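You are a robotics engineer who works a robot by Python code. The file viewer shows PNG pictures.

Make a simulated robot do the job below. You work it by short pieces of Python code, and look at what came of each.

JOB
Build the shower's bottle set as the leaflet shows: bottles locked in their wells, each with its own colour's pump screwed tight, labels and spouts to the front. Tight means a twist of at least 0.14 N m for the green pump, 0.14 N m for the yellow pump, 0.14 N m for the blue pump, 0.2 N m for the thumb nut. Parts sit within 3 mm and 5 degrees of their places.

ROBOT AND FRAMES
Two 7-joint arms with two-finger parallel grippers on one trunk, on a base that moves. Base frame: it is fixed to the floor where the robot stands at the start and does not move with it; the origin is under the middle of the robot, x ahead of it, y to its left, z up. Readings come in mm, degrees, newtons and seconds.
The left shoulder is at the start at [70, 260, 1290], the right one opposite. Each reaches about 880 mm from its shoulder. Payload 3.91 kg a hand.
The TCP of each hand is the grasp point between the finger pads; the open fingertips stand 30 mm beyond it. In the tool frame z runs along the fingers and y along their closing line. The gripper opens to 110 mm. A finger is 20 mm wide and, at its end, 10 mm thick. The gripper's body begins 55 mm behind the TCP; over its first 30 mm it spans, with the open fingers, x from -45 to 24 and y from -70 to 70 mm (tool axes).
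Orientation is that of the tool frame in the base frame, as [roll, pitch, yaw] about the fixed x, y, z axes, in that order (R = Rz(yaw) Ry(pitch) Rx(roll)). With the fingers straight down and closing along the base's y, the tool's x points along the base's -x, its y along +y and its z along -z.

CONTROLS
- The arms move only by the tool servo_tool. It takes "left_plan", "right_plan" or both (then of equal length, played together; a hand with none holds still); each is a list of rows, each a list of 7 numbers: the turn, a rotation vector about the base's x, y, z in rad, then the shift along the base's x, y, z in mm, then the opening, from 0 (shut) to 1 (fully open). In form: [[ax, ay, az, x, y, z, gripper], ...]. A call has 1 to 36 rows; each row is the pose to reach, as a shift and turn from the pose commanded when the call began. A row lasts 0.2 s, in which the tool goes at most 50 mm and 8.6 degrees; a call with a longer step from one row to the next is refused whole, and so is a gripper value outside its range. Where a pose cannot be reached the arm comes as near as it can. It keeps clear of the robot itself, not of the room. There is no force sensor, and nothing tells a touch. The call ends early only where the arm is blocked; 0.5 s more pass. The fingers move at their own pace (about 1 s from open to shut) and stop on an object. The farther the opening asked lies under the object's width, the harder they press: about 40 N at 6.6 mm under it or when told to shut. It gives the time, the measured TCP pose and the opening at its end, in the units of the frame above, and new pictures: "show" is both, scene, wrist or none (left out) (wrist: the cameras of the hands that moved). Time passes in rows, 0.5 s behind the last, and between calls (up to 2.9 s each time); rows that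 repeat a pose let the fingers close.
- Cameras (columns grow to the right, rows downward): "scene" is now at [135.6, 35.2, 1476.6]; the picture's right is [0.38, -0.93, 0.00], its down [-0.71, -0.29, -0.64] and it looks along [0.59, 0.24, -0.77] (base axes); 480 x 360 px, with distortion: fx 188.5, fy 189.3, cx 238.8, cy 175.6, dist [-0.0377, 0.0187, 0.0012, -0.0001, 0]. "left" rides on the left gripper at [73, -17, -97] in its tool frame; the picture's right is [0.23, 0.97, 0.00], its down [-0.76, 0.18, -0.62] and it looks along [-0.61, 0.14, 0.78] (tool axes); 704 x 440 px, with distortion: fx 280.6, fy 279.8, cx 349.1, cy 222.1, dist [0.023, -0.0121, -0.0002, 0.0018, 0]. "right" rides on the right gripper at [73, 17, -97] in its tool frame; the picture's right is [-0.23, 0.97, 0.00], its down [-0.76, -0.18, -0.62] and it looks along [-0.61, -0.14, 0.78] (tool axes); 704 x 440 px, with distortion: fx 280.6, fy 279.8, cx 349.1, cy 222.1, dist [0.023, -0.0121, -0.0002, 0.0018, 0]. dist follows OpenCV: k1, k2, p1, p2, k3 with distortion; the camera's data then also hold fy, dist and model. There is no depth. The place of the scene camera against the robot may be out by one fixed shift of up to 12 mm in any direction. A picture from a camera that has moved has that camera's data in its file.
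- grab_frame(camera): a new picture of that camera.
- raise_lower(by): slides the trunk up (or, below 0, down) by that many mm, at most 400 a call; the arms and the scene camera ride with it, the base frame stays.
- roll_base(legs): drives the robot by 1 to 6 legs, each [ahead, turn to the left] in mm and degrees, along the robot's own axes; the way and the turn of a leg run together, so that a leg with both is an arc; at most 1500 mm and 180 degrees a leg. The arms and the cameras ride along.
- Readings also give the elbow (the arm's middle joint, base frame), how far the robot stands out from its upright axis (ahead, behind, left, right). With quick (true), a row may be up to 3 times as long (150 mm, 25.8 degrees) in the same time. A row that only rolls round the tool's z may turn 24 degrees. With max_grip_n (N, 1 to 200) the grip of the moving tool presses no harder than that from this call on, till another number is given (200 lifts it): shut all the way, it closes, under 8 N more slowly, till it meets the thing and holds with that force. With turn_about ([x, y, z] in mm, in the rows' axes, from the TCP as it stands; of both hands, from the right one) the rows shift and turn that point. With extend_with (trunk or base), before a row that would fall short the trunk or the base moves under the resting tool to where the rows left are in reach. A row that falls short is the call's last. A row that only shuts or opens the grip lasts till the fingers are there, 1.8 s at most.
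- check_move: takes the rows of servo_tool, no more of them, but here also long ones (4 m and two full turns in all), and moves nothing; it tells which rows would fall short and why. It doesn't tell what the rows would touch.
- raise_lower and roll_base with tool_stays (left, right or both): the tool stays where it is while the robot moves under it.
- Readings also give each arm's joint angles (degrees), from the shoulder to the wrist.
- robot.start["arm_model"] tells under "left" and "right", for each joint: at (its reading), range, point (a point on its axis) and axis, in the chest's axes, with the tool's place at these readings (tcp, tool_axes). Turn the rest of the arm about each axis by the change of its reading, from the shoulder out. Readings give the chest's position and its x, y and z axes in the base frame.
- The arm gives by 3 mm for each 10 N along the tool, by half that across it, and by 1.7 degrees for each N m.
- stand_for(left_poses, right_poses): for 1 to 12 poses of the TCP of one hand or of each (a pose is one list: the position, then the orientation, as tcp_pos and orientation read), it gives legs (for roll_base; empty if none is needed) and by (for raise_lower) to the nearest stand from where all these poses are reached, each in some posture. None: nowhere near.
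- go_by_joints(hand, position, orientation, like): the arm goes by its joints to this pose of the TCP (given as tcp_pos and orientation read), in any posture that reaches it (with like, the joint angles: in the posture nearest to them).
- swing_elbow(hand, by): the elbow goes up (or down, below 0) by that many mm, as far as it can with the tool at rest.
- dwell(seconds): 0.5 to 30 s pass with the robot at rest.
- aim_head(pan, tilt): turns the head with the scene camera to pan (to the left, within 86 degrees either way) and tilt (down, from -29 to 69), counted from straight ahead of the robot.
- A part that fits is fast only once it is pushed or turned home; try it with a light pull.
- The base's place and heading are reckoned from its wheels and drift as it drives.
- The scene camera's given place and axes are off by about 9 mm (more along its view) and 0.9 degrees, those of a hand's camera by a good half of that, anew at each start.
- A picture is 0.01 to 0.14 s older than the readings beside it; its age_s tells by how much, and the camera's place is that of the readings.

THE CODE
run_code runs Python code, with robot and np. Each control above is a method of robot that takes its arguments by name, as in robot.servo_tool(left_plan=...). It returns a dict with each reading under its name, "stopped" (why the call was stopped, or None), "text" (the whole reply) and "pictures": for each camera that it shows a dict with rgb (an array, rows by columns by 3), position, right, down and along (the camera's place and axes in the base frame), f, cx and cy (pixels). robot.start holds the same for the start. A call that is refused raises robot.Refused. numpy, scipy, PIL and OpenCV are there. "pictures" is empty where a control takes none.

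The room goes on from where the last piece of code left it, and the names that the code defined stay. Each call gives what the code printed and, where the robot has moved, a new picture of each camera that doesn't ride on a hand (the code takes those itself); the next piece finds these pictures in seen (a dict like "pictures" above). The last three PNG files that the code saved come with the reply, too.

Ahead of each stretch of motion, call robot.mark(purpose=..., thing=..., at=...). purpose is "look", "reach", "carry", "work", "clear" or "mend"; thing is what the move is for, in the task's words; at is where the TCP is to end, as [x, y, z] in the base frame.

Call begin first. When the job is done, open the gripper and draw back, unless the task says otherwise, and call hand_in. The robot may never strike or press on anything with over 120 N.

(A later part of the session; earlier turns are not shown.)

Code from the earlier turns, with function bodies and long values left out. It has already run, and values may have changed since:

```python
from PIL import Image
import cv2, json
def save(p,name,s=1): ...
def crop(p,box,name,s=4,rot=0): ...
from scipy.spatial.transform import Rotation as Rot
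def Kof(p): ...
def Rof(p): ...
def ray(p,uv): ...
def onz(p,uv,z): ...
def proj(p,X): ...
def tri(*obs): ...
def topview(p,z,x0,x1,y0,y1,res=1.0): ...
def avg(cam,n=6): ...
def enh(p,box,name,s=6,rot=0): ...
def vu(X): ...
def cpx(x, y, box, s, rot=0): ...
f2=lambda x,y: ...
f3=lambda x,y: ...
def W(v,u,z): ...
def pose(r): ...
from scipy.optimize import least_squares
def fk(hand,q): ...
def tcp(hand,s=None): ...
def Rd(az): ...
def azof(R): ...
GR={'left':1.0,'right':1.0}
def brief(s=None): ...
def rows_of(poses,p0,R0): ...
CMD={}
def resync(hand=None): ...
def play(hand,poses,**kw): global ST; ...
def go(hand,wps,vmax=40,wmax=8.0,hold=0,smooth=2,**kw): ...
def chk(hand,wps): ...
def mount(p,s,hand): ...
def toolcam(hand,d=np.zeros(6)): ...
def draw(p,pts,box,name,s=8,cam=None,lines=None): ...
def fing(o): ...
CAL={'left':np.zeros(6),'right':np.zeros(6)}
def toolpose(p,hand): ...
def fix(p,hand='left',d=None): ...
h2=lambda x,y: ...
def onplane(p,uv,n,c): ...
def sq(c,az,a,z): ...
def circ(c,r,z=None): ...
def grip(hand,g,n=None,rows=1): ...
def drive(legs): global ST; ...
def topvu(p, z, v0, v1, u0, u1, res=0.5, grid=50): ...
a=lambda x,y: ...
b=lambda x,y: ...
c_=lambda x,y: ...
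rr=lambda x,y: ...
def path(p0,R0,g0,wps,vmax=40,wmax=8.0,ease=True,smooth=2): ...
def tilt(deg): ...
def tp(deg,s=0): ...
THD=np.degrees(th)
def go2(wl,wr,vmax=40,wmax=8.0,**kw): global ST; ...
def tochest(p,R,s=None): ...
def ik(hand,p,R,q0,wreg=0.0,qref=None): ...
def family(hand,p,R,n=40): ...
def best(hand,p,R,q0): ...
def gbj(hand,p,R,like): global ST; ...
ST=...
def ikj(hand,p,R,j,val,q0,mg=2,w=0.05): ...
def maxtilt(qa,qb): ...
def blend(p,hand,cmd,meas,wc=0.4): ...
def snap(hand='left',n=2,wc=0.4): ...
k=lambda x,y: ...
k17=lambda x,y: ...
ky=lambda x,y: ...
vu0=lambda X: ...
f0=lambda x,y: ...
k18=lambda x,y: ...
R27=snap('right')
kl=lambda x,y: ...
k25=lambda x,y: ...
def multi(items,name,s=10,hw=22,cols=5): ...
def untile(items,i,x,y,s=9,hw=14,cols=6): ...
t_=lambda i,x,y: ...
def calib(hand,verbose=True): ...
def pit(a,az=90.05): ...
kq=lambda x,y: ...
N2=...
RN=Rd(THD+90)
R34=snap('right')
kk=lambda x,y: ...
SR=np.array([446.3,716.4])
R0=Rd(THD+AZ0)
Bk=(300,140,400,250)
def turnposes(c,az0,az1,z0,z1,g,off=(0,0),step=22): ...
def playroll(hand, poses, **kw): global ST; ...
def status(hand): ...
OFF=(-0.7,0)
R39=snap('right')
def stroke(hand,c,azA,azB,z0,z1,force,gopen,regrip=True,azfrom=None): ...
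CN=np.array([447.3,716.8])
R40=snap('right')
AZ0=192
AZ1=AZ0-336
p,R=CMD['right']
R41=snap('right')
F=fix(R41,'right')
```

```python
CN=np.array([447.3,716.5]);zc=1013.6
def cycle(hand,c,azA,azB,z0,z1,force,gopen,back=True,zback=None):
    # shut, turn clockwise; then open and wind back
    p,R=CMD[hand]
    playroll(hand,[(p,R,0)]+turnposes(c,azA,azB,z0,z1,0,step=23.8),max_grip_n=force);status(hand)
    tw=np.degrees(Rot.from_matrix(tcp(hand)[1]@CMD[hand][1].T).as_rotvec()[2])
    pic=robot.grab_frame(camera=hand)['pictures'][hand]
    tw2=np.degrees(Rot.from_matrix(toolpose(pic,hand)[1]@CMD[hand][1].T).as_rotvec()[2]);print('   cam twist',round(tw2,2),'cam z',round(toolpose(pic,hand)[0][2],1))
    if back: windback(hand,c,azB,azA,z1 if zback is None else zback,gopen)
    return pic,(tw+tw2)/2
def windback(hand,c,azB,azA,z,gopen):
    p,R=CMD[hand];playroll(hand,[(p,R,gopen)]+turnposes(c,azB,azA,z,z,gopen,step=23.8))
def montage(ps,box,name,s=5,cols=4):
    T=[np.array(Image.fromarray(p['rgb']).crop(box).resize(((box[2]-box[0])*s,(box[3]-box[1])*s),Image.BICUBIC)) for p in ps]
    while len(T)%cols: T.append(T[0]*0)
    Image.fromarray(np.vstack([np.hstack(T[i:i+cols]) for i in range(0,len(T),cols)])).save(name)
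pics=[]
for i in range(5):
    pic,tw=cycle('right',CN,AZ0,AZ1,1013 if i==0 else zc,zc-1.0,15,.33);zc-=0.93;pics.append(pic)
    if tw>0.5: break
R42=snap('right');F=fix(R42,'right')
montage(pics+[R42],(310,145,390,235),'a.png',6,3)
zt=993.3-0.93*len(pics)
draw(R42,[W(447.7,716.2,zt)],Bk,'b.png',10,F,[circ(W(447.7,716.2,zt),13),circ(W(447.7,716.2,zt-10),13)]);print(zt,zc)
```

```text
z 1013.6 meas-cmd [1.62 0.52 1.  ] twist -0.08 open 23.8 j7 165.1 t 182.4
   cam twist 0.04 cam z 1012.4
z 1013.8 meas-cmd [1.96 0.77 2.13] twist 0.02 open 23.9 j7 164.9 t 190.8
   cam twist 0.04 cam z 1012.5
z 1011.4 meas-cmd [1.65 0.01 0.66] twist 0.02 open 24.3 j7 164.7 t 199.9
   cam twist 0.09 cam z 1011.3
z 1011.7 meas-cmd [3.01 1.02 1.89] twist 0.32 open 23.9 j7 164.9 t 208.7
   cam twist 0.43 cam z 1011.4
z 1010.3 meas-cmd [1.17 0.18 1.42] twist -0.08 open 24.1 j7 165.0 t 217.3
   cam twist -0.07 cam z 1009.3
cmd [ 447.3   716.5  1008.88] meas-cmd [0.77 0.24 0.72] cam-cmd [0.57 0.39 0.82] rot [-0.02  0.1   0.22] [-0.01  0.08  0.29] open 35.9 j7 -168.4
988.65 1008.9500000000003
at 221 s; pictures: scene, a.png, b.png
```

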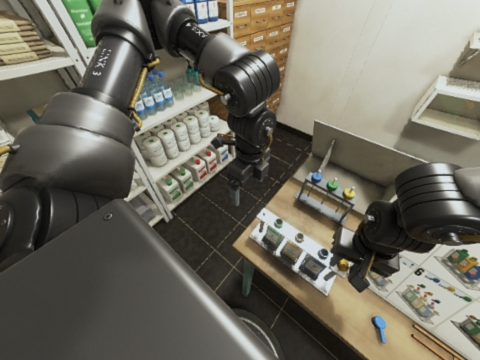

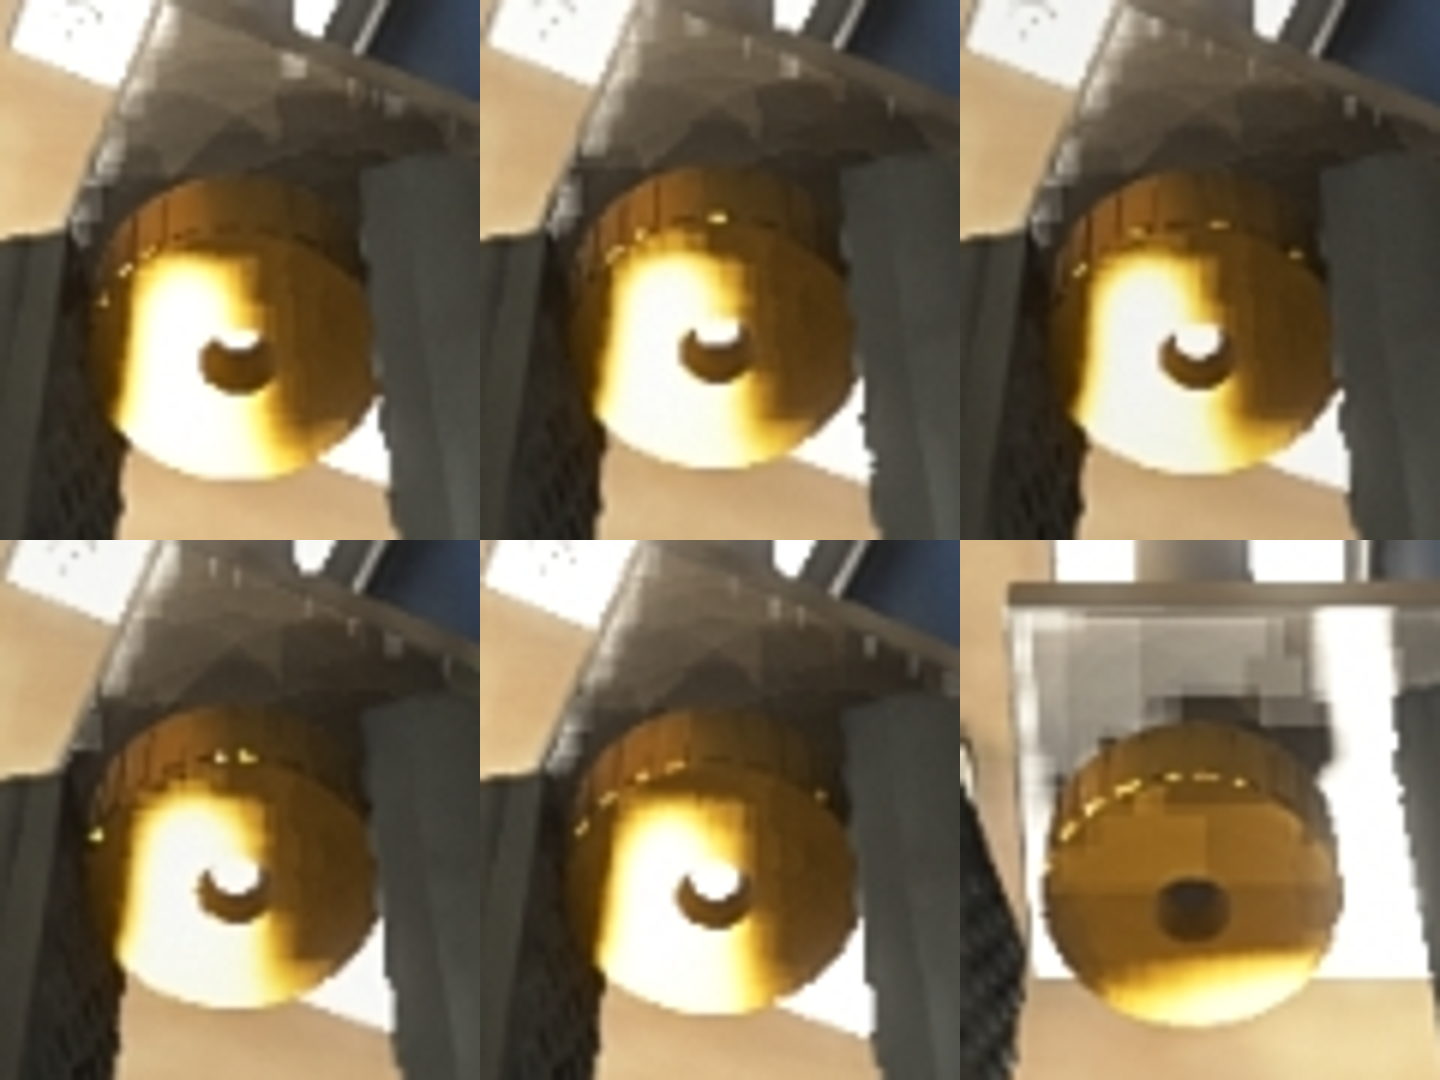

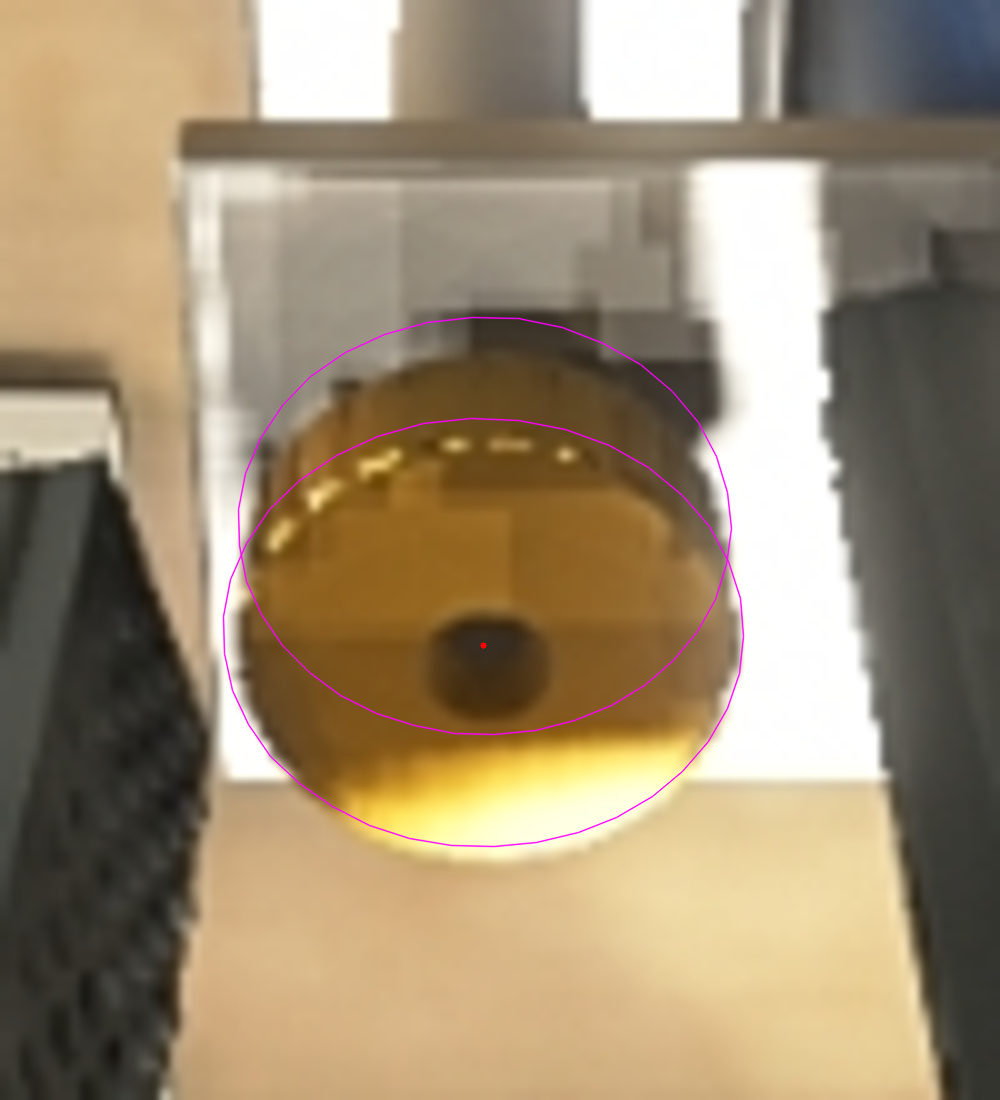

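```python
zc=1010.3;pics=[];pre=[]
playroll('right',[(W(*CN,zc),CMD['right'][1],.33)])
for i in range(5):
    pic,tw=cycle('right',CN,AZ0,AZ1,zc,zc-0.8,15,.33);zc-=0.75;pics.append(pic)
    if tw>0.5: break
R43=snap('right');F=fix(R43,'right')
montage(pics+[R43],(310,145,390,235),'a.png',6,3)
zt=990.2-0.75*len(pics)
draw(R43,[W(447.7,716.2,zt)],Bk,'b.png',10,F,[circ(W(447.7,716.2,zt),13),circ(W(447.7,716.2,zt-10),13),[W(428,700,974.5),W(428,740,974.5)]]);print(zt,zc)
```

```text
z 1010.8 meas-cmd [0.93 1.33 1.3 ] twist -0.28 open 23.8 j7 165.4 t 227.4
   cam twist -0.15 cam z 1010.6
z 1009.0 meas-cmd [0.67 0.25 0.25] twist -0.18 open 24.0 j7 165.3 t 236.6
   cam twist -0.14 cam z 1009.7
z 1008.5 meas-cmd [1.38 0.25 0.5 ] twist -0.18 open 24.3 j7 165.0 t 245.4
   cam twist 0.02 cam z 1010.2
z 1007.3 meas-cmd [-0.07 -0.65  0.05] twist 0.02 open 24.4 j7 164.6 t 254.1
   cam twist 0.19 cam z 1008.6
z 1007.9 meas-cmd [ 0.06 -1.17  1.4 ] twist 0.22 open 24.4 j7 164.6 t 262.8
   cam twist 0.22 cam z 1008.5
cmd [ 447.3  716.5 1006.5] meas-cmd [-0.02  0.35  1.  ] cam-cmd [ 0.7  -0.09  0.39] rot [ 0.14 -0.17  0.22] [ 0.17 -0.07  0.29] open 36.2 j7 -168.4
986.45 1006.55
at 267 s; pictures: scene, a.png, b.png
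```

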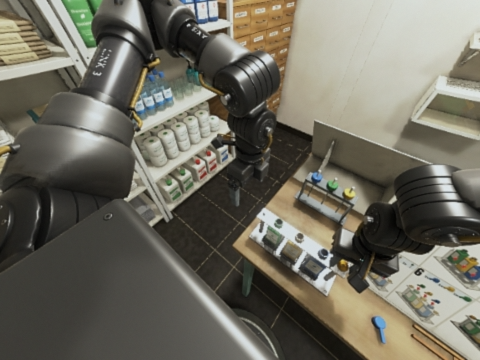

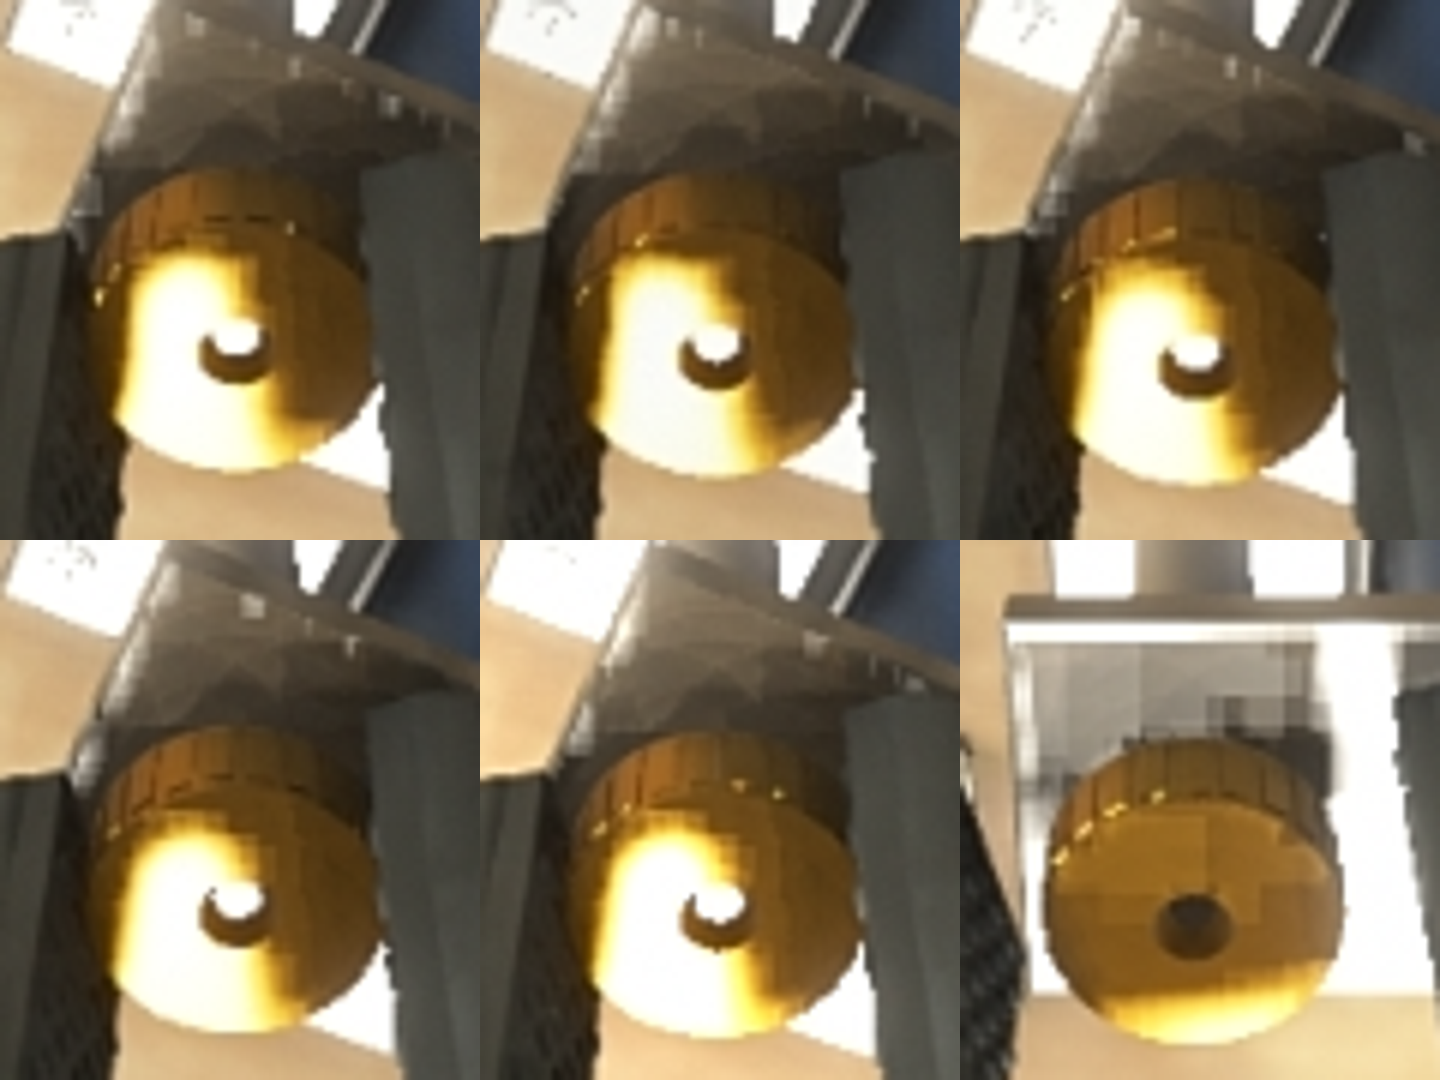

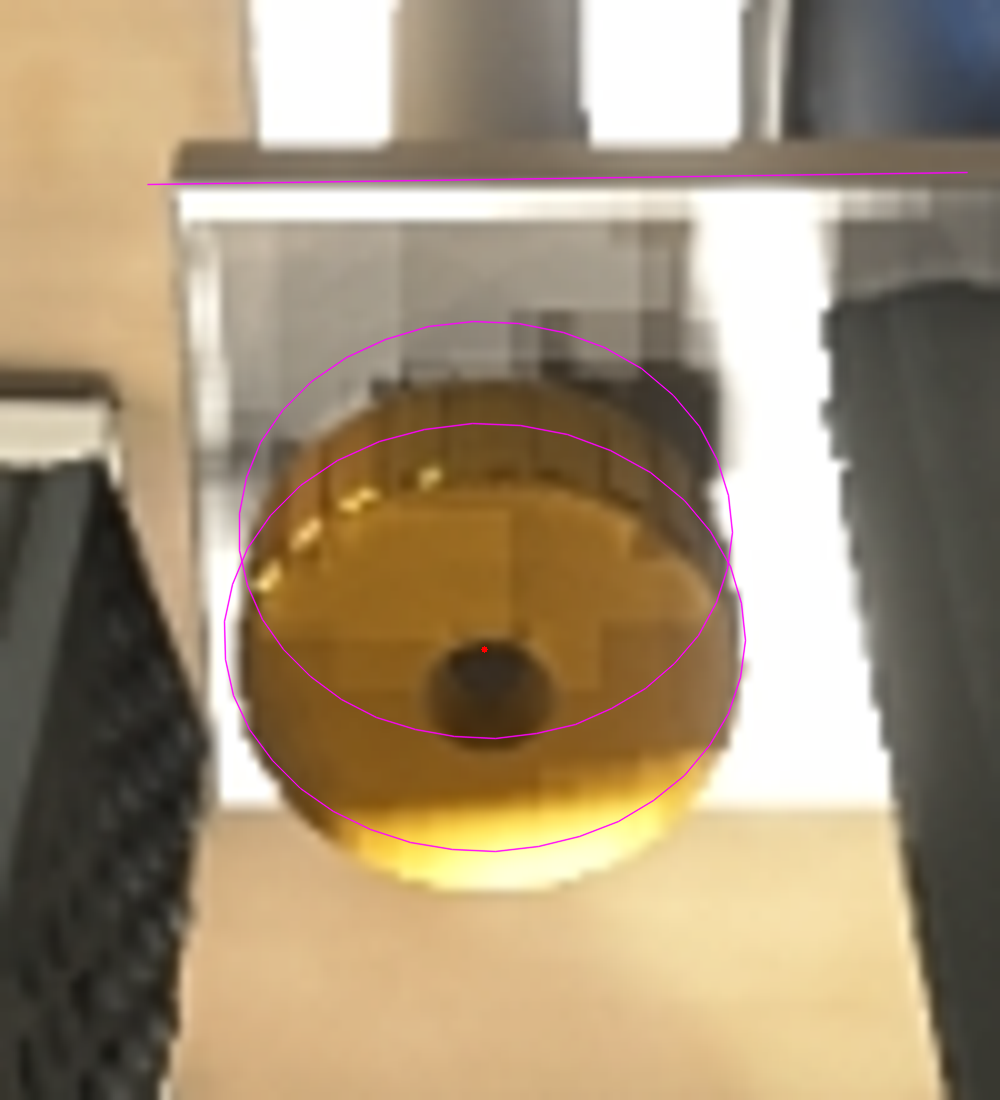

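```python
crop(R34,(570,0,704,110),'a.png',10,90)
crop(R27,(520,80,704,220),'b.png',7,90)
S43=avg('scene',6);crop(S43,(300,235,380,295),'c.png',16)
```

```text
at 267 s; pictures: a.png, b.png, c.png
```

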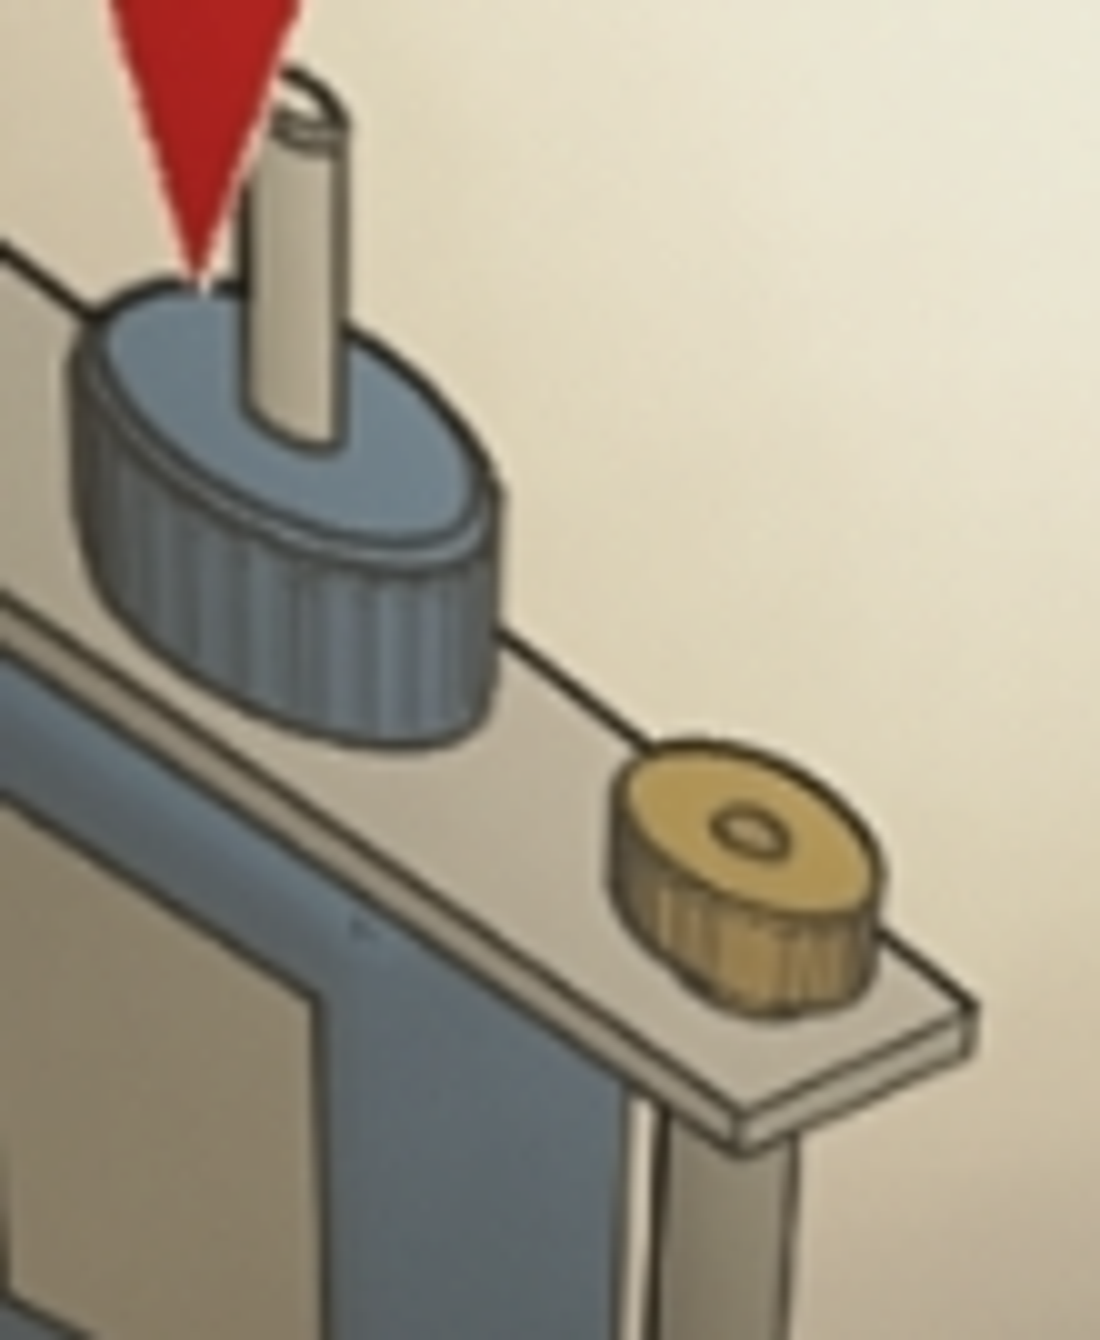

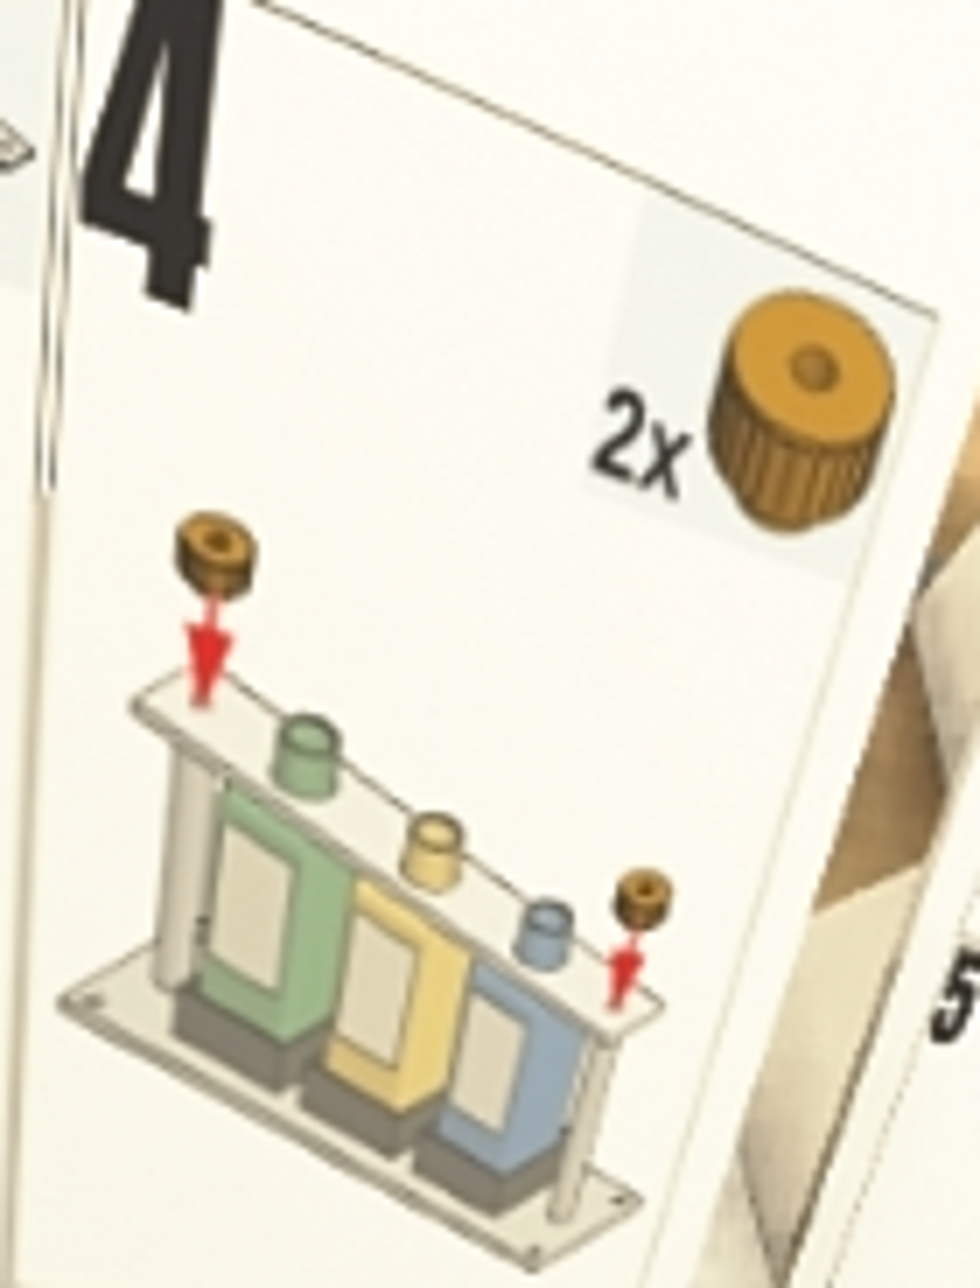

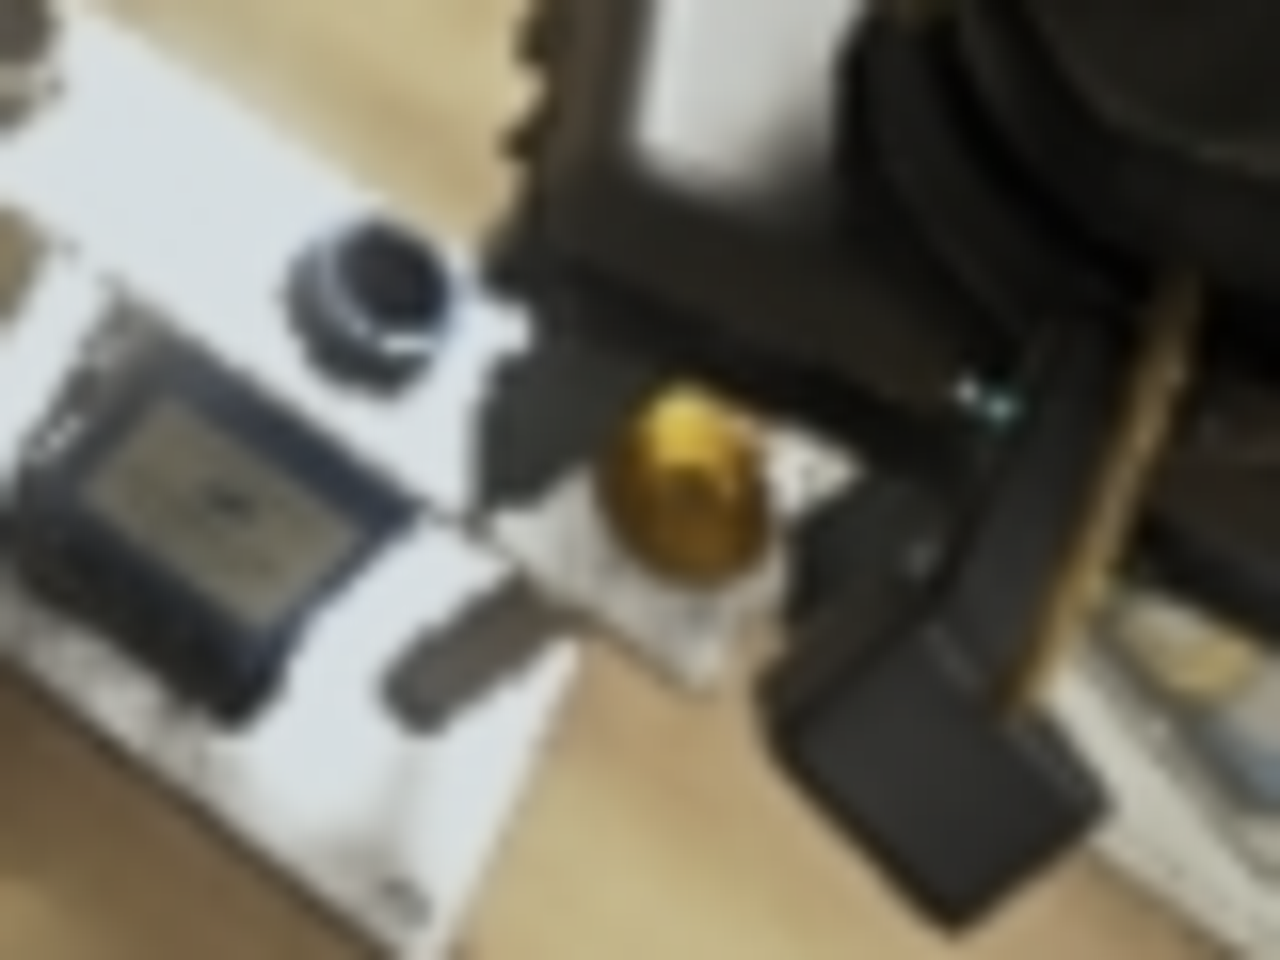

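```python
def springback(pa,pb,hand):
    # rigid change of the tool between two pictures, from the background (taken to lie on the table)
    ga,gb=[cv2.cvtColor(p['rgb'],cv2.COLOR_RGB2GRAY) for p in (pa,pb)]
    m=np.zeros_like(ga);m[5:245,5:700]=255;m[140:,215:500]=0;m[60:,290:420]=0
    f=cv2.goodFeaturesToTrack(ga,250,0.02,7,mask=m);g,st,er=cv2.calcOpticalFlowPyrLK(ga,gb,f,None,winSize=(15,15),maxLevel=2)
    f,g=f[st[:,0]==1,0],g[st[:,0]==1,0];A=fix(pa,hand);t,R=toolpose(pa,hand)
    X=np.array([onz(A,q,880) for q in f]);ok=np.linalg.norm(X[:,:2]-t[:2],axis=1)<450;X,g=X[ok],g[ok]
    def res(x):
        Q=Rot.from_rotvec(np.radians(x[3:])).as_matrix()
        q=dict(A,position=t+x[:3]+Q@(A['position']-t),right=Q@A['right'],down=Q@A['down'],along=Q@A['along'])
        return np.concatenate([(proj(q,X)-g).ravel()/0.2,x[:3]/1.5,x[3:5]/0.3])
    s=least_squares(res,np.zeros(6),loss='cauchy');return s.x,len(X),np.median(np.abs(s.fun))*0.2
def tighten(hand,c,az,deg,z,force,gopen):
    R=Rd(THD+az)
    playroll(hand,[(W(*c,z),R,GR[hand]),(W(*c,z),R,0)]+turnposes(c,az,az-deg,z,z,0,step=12),max_grip_n=force);status(hand)
    pa=avg(hand,3);j=ST[hand+'_joint angles'][6]
    playroll(hand,[(*CMD[hand],gopen)]);status(hand);pb=avg(hand,3)
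    x,n,e=springback(pa,pb,hand);print('spring-back',x,n,round(e,2),'-> torque',round(-x[5]/1.7,2))
    return pa,pb
robot.mark(purpose='work',thing='thumb nut',at=list(W(*CN,1010)))
pa,pb=tighten('right',CN,AZ0,48,1010,30,.33)
montage([pa,pb],(310,145,390,235),'a.png',8,2)
```

```text
z 1011.0 meas-cmd [ 1.75 -0.01  1.  ] twist 0.32 open 23.9 j7 -121.1 t 269.2
z 1010.2 meas-cmd [0.42 1.3  0.2 ] twist -0.18 open 36.6 j7 -120.4 t 270.0
spring-back [-0.24  0.66  1.06  0.06  0.29 -1.4 ] 60 0.51 -> torque 0.83
at 270 s; pictures: scene, a.png
```

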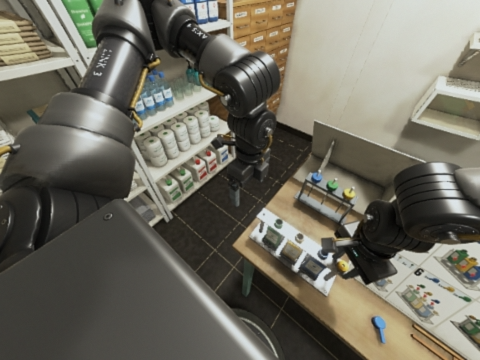

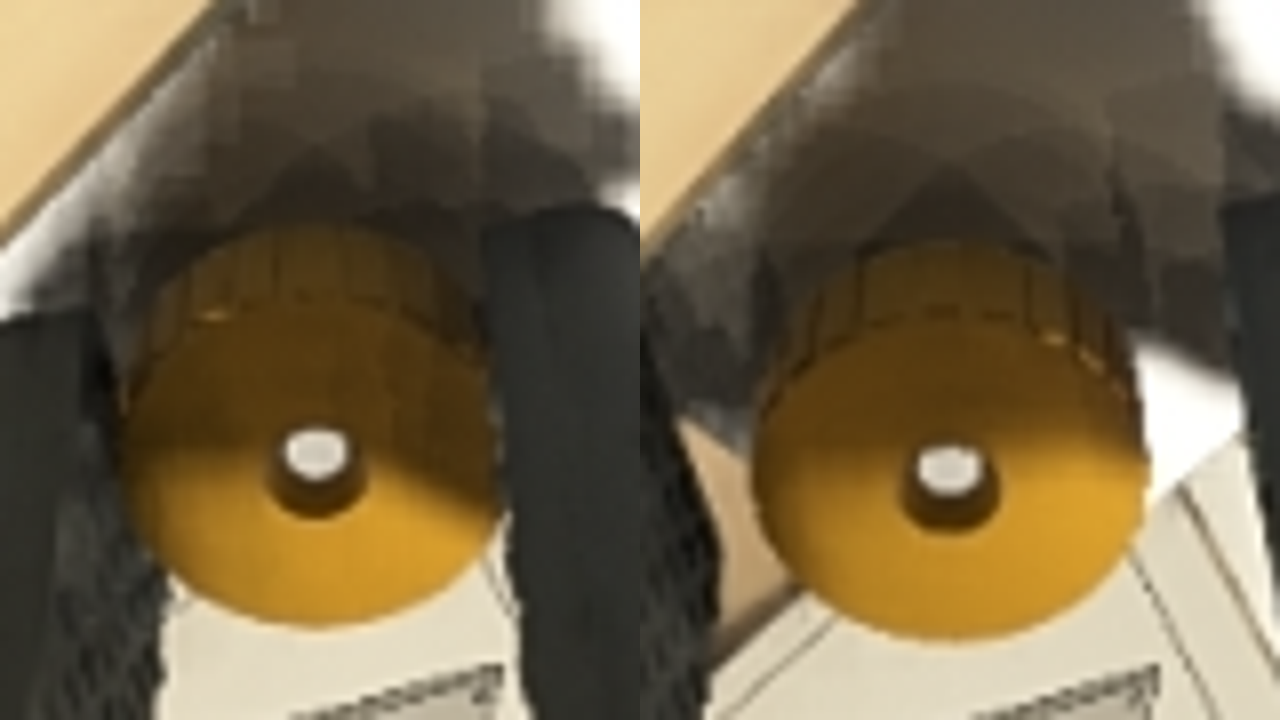

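```python
def turned(deg):
    s=dict(ST);Q=Rot.from_euler('z',deg,degrees=True).as_matrix();x,y,h=ST['robot x, y, heading'];o=np.array([x,y,0])
    s['chest axes']=(Q@np.array(ST['chest axes']).T).T;s['chest position']=o+Q@(np.array(ST['chest position'])-o);return s
keep=ST
for deg in (12,18,24):
    ST=turned(deg) if False else keep;s=turned(deg);ST=s;print('turn',deg)
    for n,v,u,z in [('lpost',448,953,1010),('green',448,903,1150),('blue',448,767,1020),('rackB',673,888,1020),('rackB',673,888,1150),('rackY',673,778,1020),('bhead',434,569,892),('yhead',417,390,892),('ghead',425,165,892)]:
        q,er=best('right',W(v,u,z),Rd(THD+40),np.array([100,15,-110,110,-60,0,-20.]));print('  ',n,z,q.round(),round(er,1))
    ST=keep
robot.mark(purpose='reach',thing='thumb nut',at=list(W(N2[0],N2[1],892)))
p,R=CMD['right']
wr=[(p+[0,0,35],R,.33,25),(W(420,620,1045),Rd(THD+120),.38,40),(W(N2[0],N2[1]+25,965),RN,.38,40),(W(N2[0],N2[1],925),RN,.38,25)]
c=chk('right',wr+[(W(N2[0],N2[1],890),RN,.38)])
```

```text
turn 12
   lpost 1010 [ 103.  -16. -110.   89.  -67.   13.  -13.] 0.0
   green 1150 [ 127.   -8. -109.  102.  -58.   30.   -6.] 0.0
   blue 1020 [ 112.    7. -119.  125.  -57.    4.   -5.] 0.0
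   rackB 1020 [ 101.  -14. -129.   46.  -65.   36.  -54.] 0.0
   rackB 1150 [ 116.  -16. -136.   47.  -65.   53.  -53.] 0.0
   rackY 1020 [ 105.    5. -125.   73.  -62.   24.  -50.] 0.0
   bhead 892 [  89.   40. -125.  133.  -63.  -24.  -30.] 0.0
   yhead 892 [  85.   78. -119.  130.  -64.  -22.  -71.] 0.0
   ghead 892 [  -6.  102.  -45.   99.  -39.    5. -111.] 0.0
turn 18
   lpost 1010 [ 106.  -10. -113.   96.  -63.   13.   -6.] 0.0
   green 1150 [ 128.   -2. -112.  109.  -55.   29.   -0.] 0.0
   blue 1020 [ 112.   13. -120.  131.  -57.    1.    0.] 0.0
   rackB 1020 [ 103.   -2. -126.   61.  -63.   29.  -46.] 0.0
   rackB 1150 [ 118.   -4. -130.   61.  -66.   44.  -47.] 0.0
   rackY 1020 [ 107.   15. -125.   82.  -62.   20.  -45.] 0.0
   bhead 892 [  88.   47. -126.  138.  -63.  -28.  -28.] 0.0
   yhead 892 [  70.   89. -106.  133.  -63.  -24.  -74.] 0.0
   ghead 892 [  23.  105.  -79.  100.  -33.    5. -113.] 0.0
turn 24
   lpost 1010 [ 108.   -5. -116.  104.  -59.   11.    0.] 0.0
   green 1150 [ 129.    4. -114.  115.  -54.   27.    5.] 0.0
   blue 1020 [ 113.   18. -123.  137.  -57.   -2.    6.] 0.0
   rackB 1020 [ 105.    8. -125.   72.  -62.   24.  -41.] 0.0
   rackB 1150 [ 120.    6. -129.   72.  -65.   39.  -42.] 0.0
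   rackY 1020 [ 108.   24. -125.   90.  -63.   16.  -42.] 0.0
   bhead 892 [  87.   55. -128.  142.  -63.  -33.  -26.] 0.0
   yhead 892 [-18. 103. -41. 134. -33. -26. -79.] 0.0
   ghead 892 [  12.  109.  -89.  100.  -13.    9. -108.] 0.0
every row is in reach
at 270 s; pictures: scene
```

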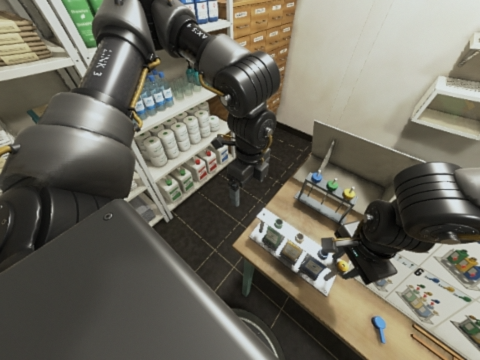

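```python
robot.mark(purpose='reach',thing='thumb nut',at=[float(x) for x in W(381,308.5,891)])
go('right',wr);brief()
pn2=snap('right');save(pn2,'a.png') if False else crop(pn2,(0,0,704,440),'a.png',2)
```

```text
left vu [ 440.7  1010.35 1084.  ] az 89.92 zaxis [ 0.01 -0.1 ] open 98.8 q [121.4, 36.7, -116.6, 137.2, -67.2, 12.0, 97.5]
right vu [381.27 310.74 926.5 ] az 90.22 zaxis [0.28 0.14] open 41.7 q [103.6, 74.6, -128.6, 126.0, -66.7, -11.7, -133.0]
t 274.3 stopped None base (array([ 49.97, 771.26]), np.float64(-0.5823809470754755)) chest z 1277.8 {}
cmd [380.98 308.45 925.  ] meas-cmd [0.3  2.28 1.5 ] cam-cmd [1.66 0.96 0.46] rot [ 0.1  -0.3   0.22] [ 0.22 -0.19  0.28] open 41.7 j7 -133.0
at 274 s; pictures: scene, a.png
```

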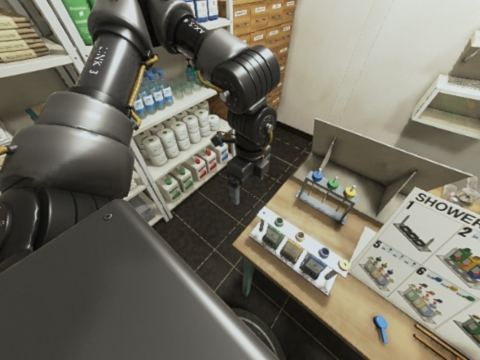

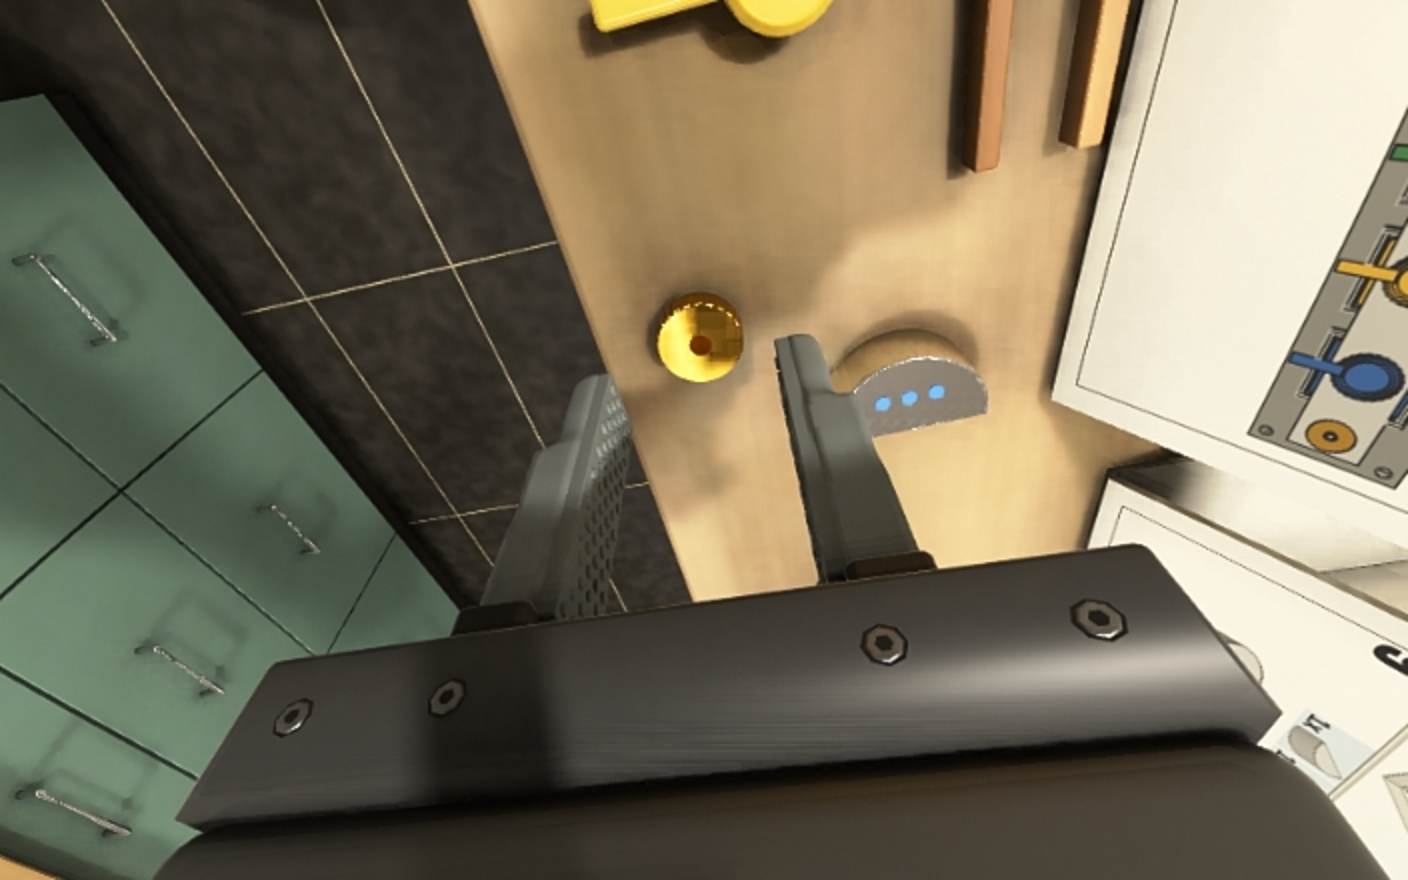

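```python
box=(315,135,385,205)
pf=fix(pn2,'right')
for z in (870,872,874,876):
    print(z,vu(onz(pf,(349.9,172.3),z)))
c=onz(pf,(349.9,172.3),874)
cc=vu(c)
draw(pf,[c],box,'a.png',12,lines=[circ(cc[:2],12.5,874) if False else [W(cc[0]+12.5*np.cos(a),cc[1]+12.5*np.sin(a),874) for a in np.linspace(0,2*np.pi,40)],[W(cc[0]+12.5*np.cos(a),cc[1]+12.5*np.sin(a),864) for a in np.linspace(0,2*np.pi,40)]])
crop(pn2,box,'b.png',12)
```

```text
870 [382.07 308.3  870.  ]
872 [382.3  309.35 872.  ]
874 [382.53 310.4  874.  ]
876 [382.76 311.45 876.  ]
at 274 s; pictures: a.png, b.png
```

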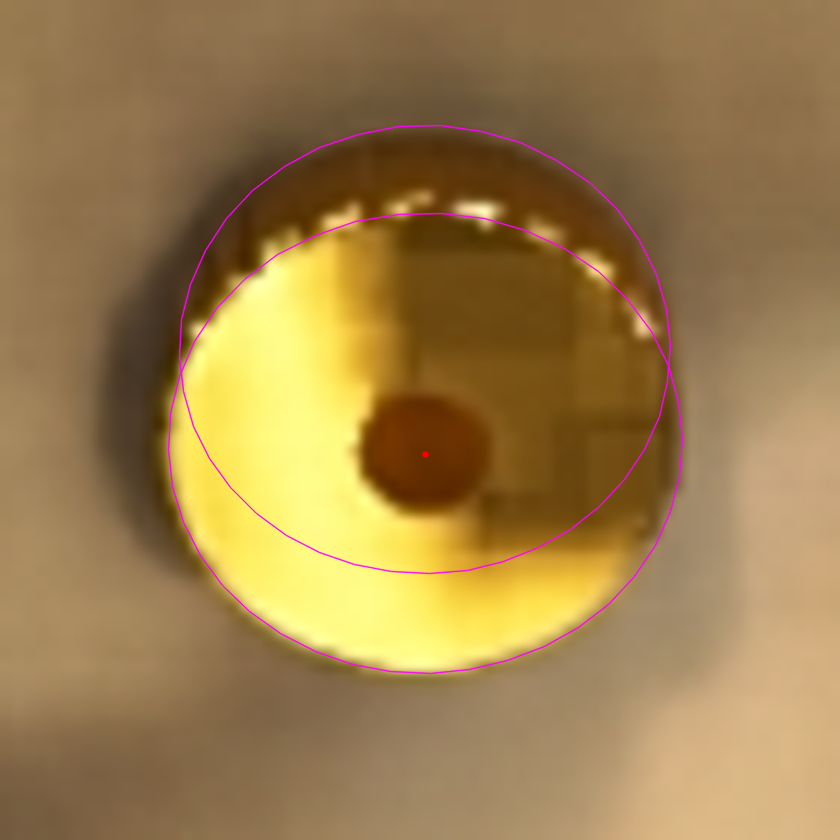

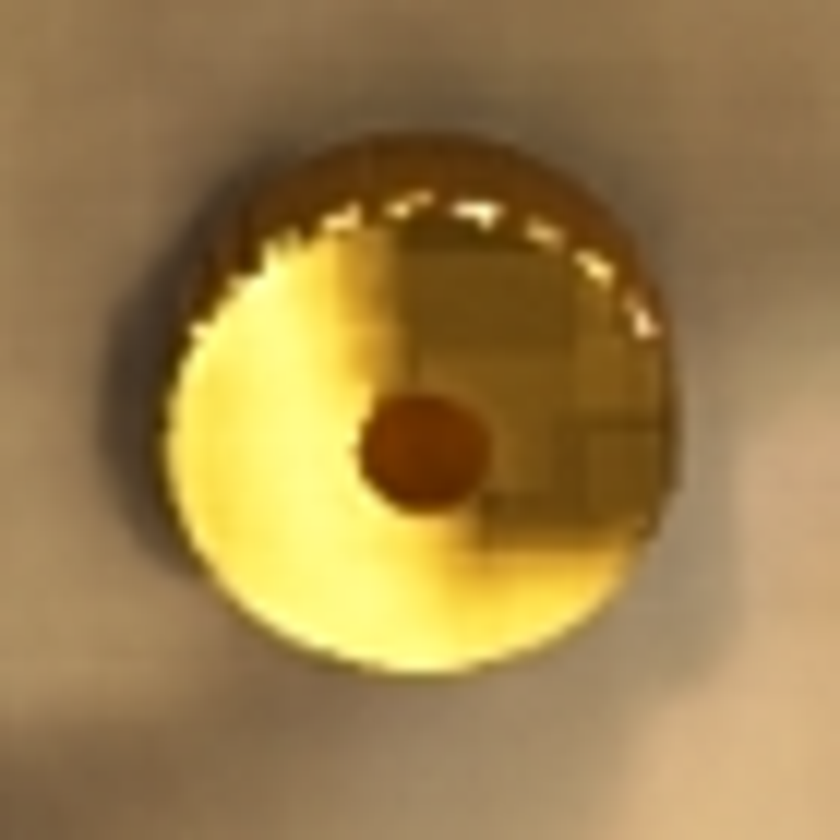

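```python
go('right',[(W(381.6,309.3,891.3),Rd(THD+90),0.36)],vmax=22)
pn2b=snap('right');box=(310,165,390,245);crop(pn2b,box,'a.png',10)
```

```text
cmd [381.6 309.3 891.3] meas-cmd [2.39 1.34 1.2 ] cam-cmd [1.36 0.14 0.86] rot [ 0.1  -0.3   0.22] [ 0.14 -0.2   0.26] open 39.7 j7 -135.4
at 276 s; pictures: scene, a.png
```

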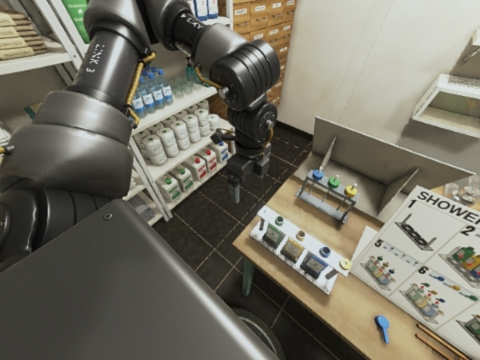

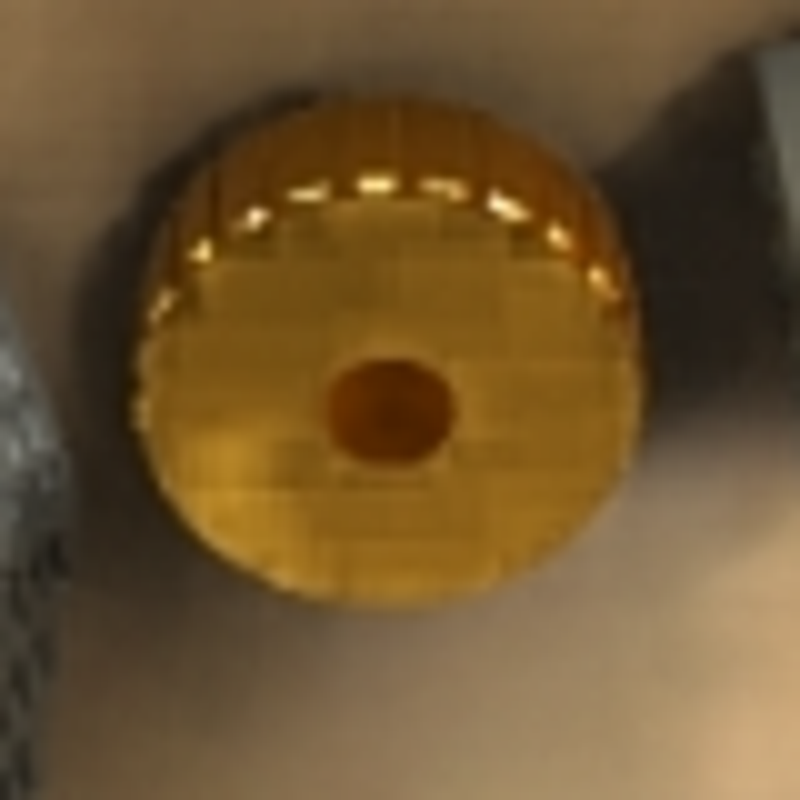

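```python
uvb=cpx(391,412,box,10);print(uvb)
pfb=fix(pn2b,'right')
r_=tri((pf,(349.9,172.3)),(pfb,uvb));print(r_, vu(r_[0]) if isinstance(r_,tuple) else vu(r_))
tc=toolcam('right',CAL['right'])
print(tc.keys())
t_,R_=toolpose(pn2b,'right');print(vu(t_))
for z in (870,872,874,876):
    X=onz(pfb,uvb,z);L=onz(pfb,cpx(135,405,box,10),z);Rr=onz(pfb,cpx(645,405,box,10),z)
    print(z,vu(X),R_.T@(X-t_),np.linalg.norm(L-Rr))
```

```text
(348.6, 205.7)
(array([333.27, 361.78, 872.04]), [0.2, 0.2]) [382.45 309.33 872.04]
dict_keys(['position', 'right', 'down', 'along', 'f', 'cx', 'cy', 'fy', 'dist', 'model', 'age_s', 'rgb'])
[382.73 309.75 891.92]
870 [382.29 307.9  870.  ] [-1.88 -0.52 21.91] 25.84159477141948
872 [382.6  309.26 872.  ] [-0.52 -0.19 19.92] 25.399589496995677
874 [382.91 310.63 874.  ] [ 0.85  0.13 17.92] 24.95758422257193
876 [383.23 311.99 876.  ] [ 2.22  0.45 15.92] 24.515578948148125
at 276 s; pictures: none, as the robot has not moved
```

```python
grip('right',0,15);status('right')
pn2c=snap('right');crop(pn2c,box,'a.png',10)
```

```text
z 891.6 meas-cmd [-0.24  0.01  0.3 ] twist 0.22 open 24.0 j7 -135.6 t 278.2
cmd [381.6 309.3 891.3] meas-cmd [-0.24  0.01  0.3 ] cam-cmd [-0.05 -0.01 -0.44] rot [ 0.1  -0.3   0.22] [ 0.24 -0.12  0.25] open 24.0 j7 -135.6
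at 278 s; pictures: scene, a.png
```

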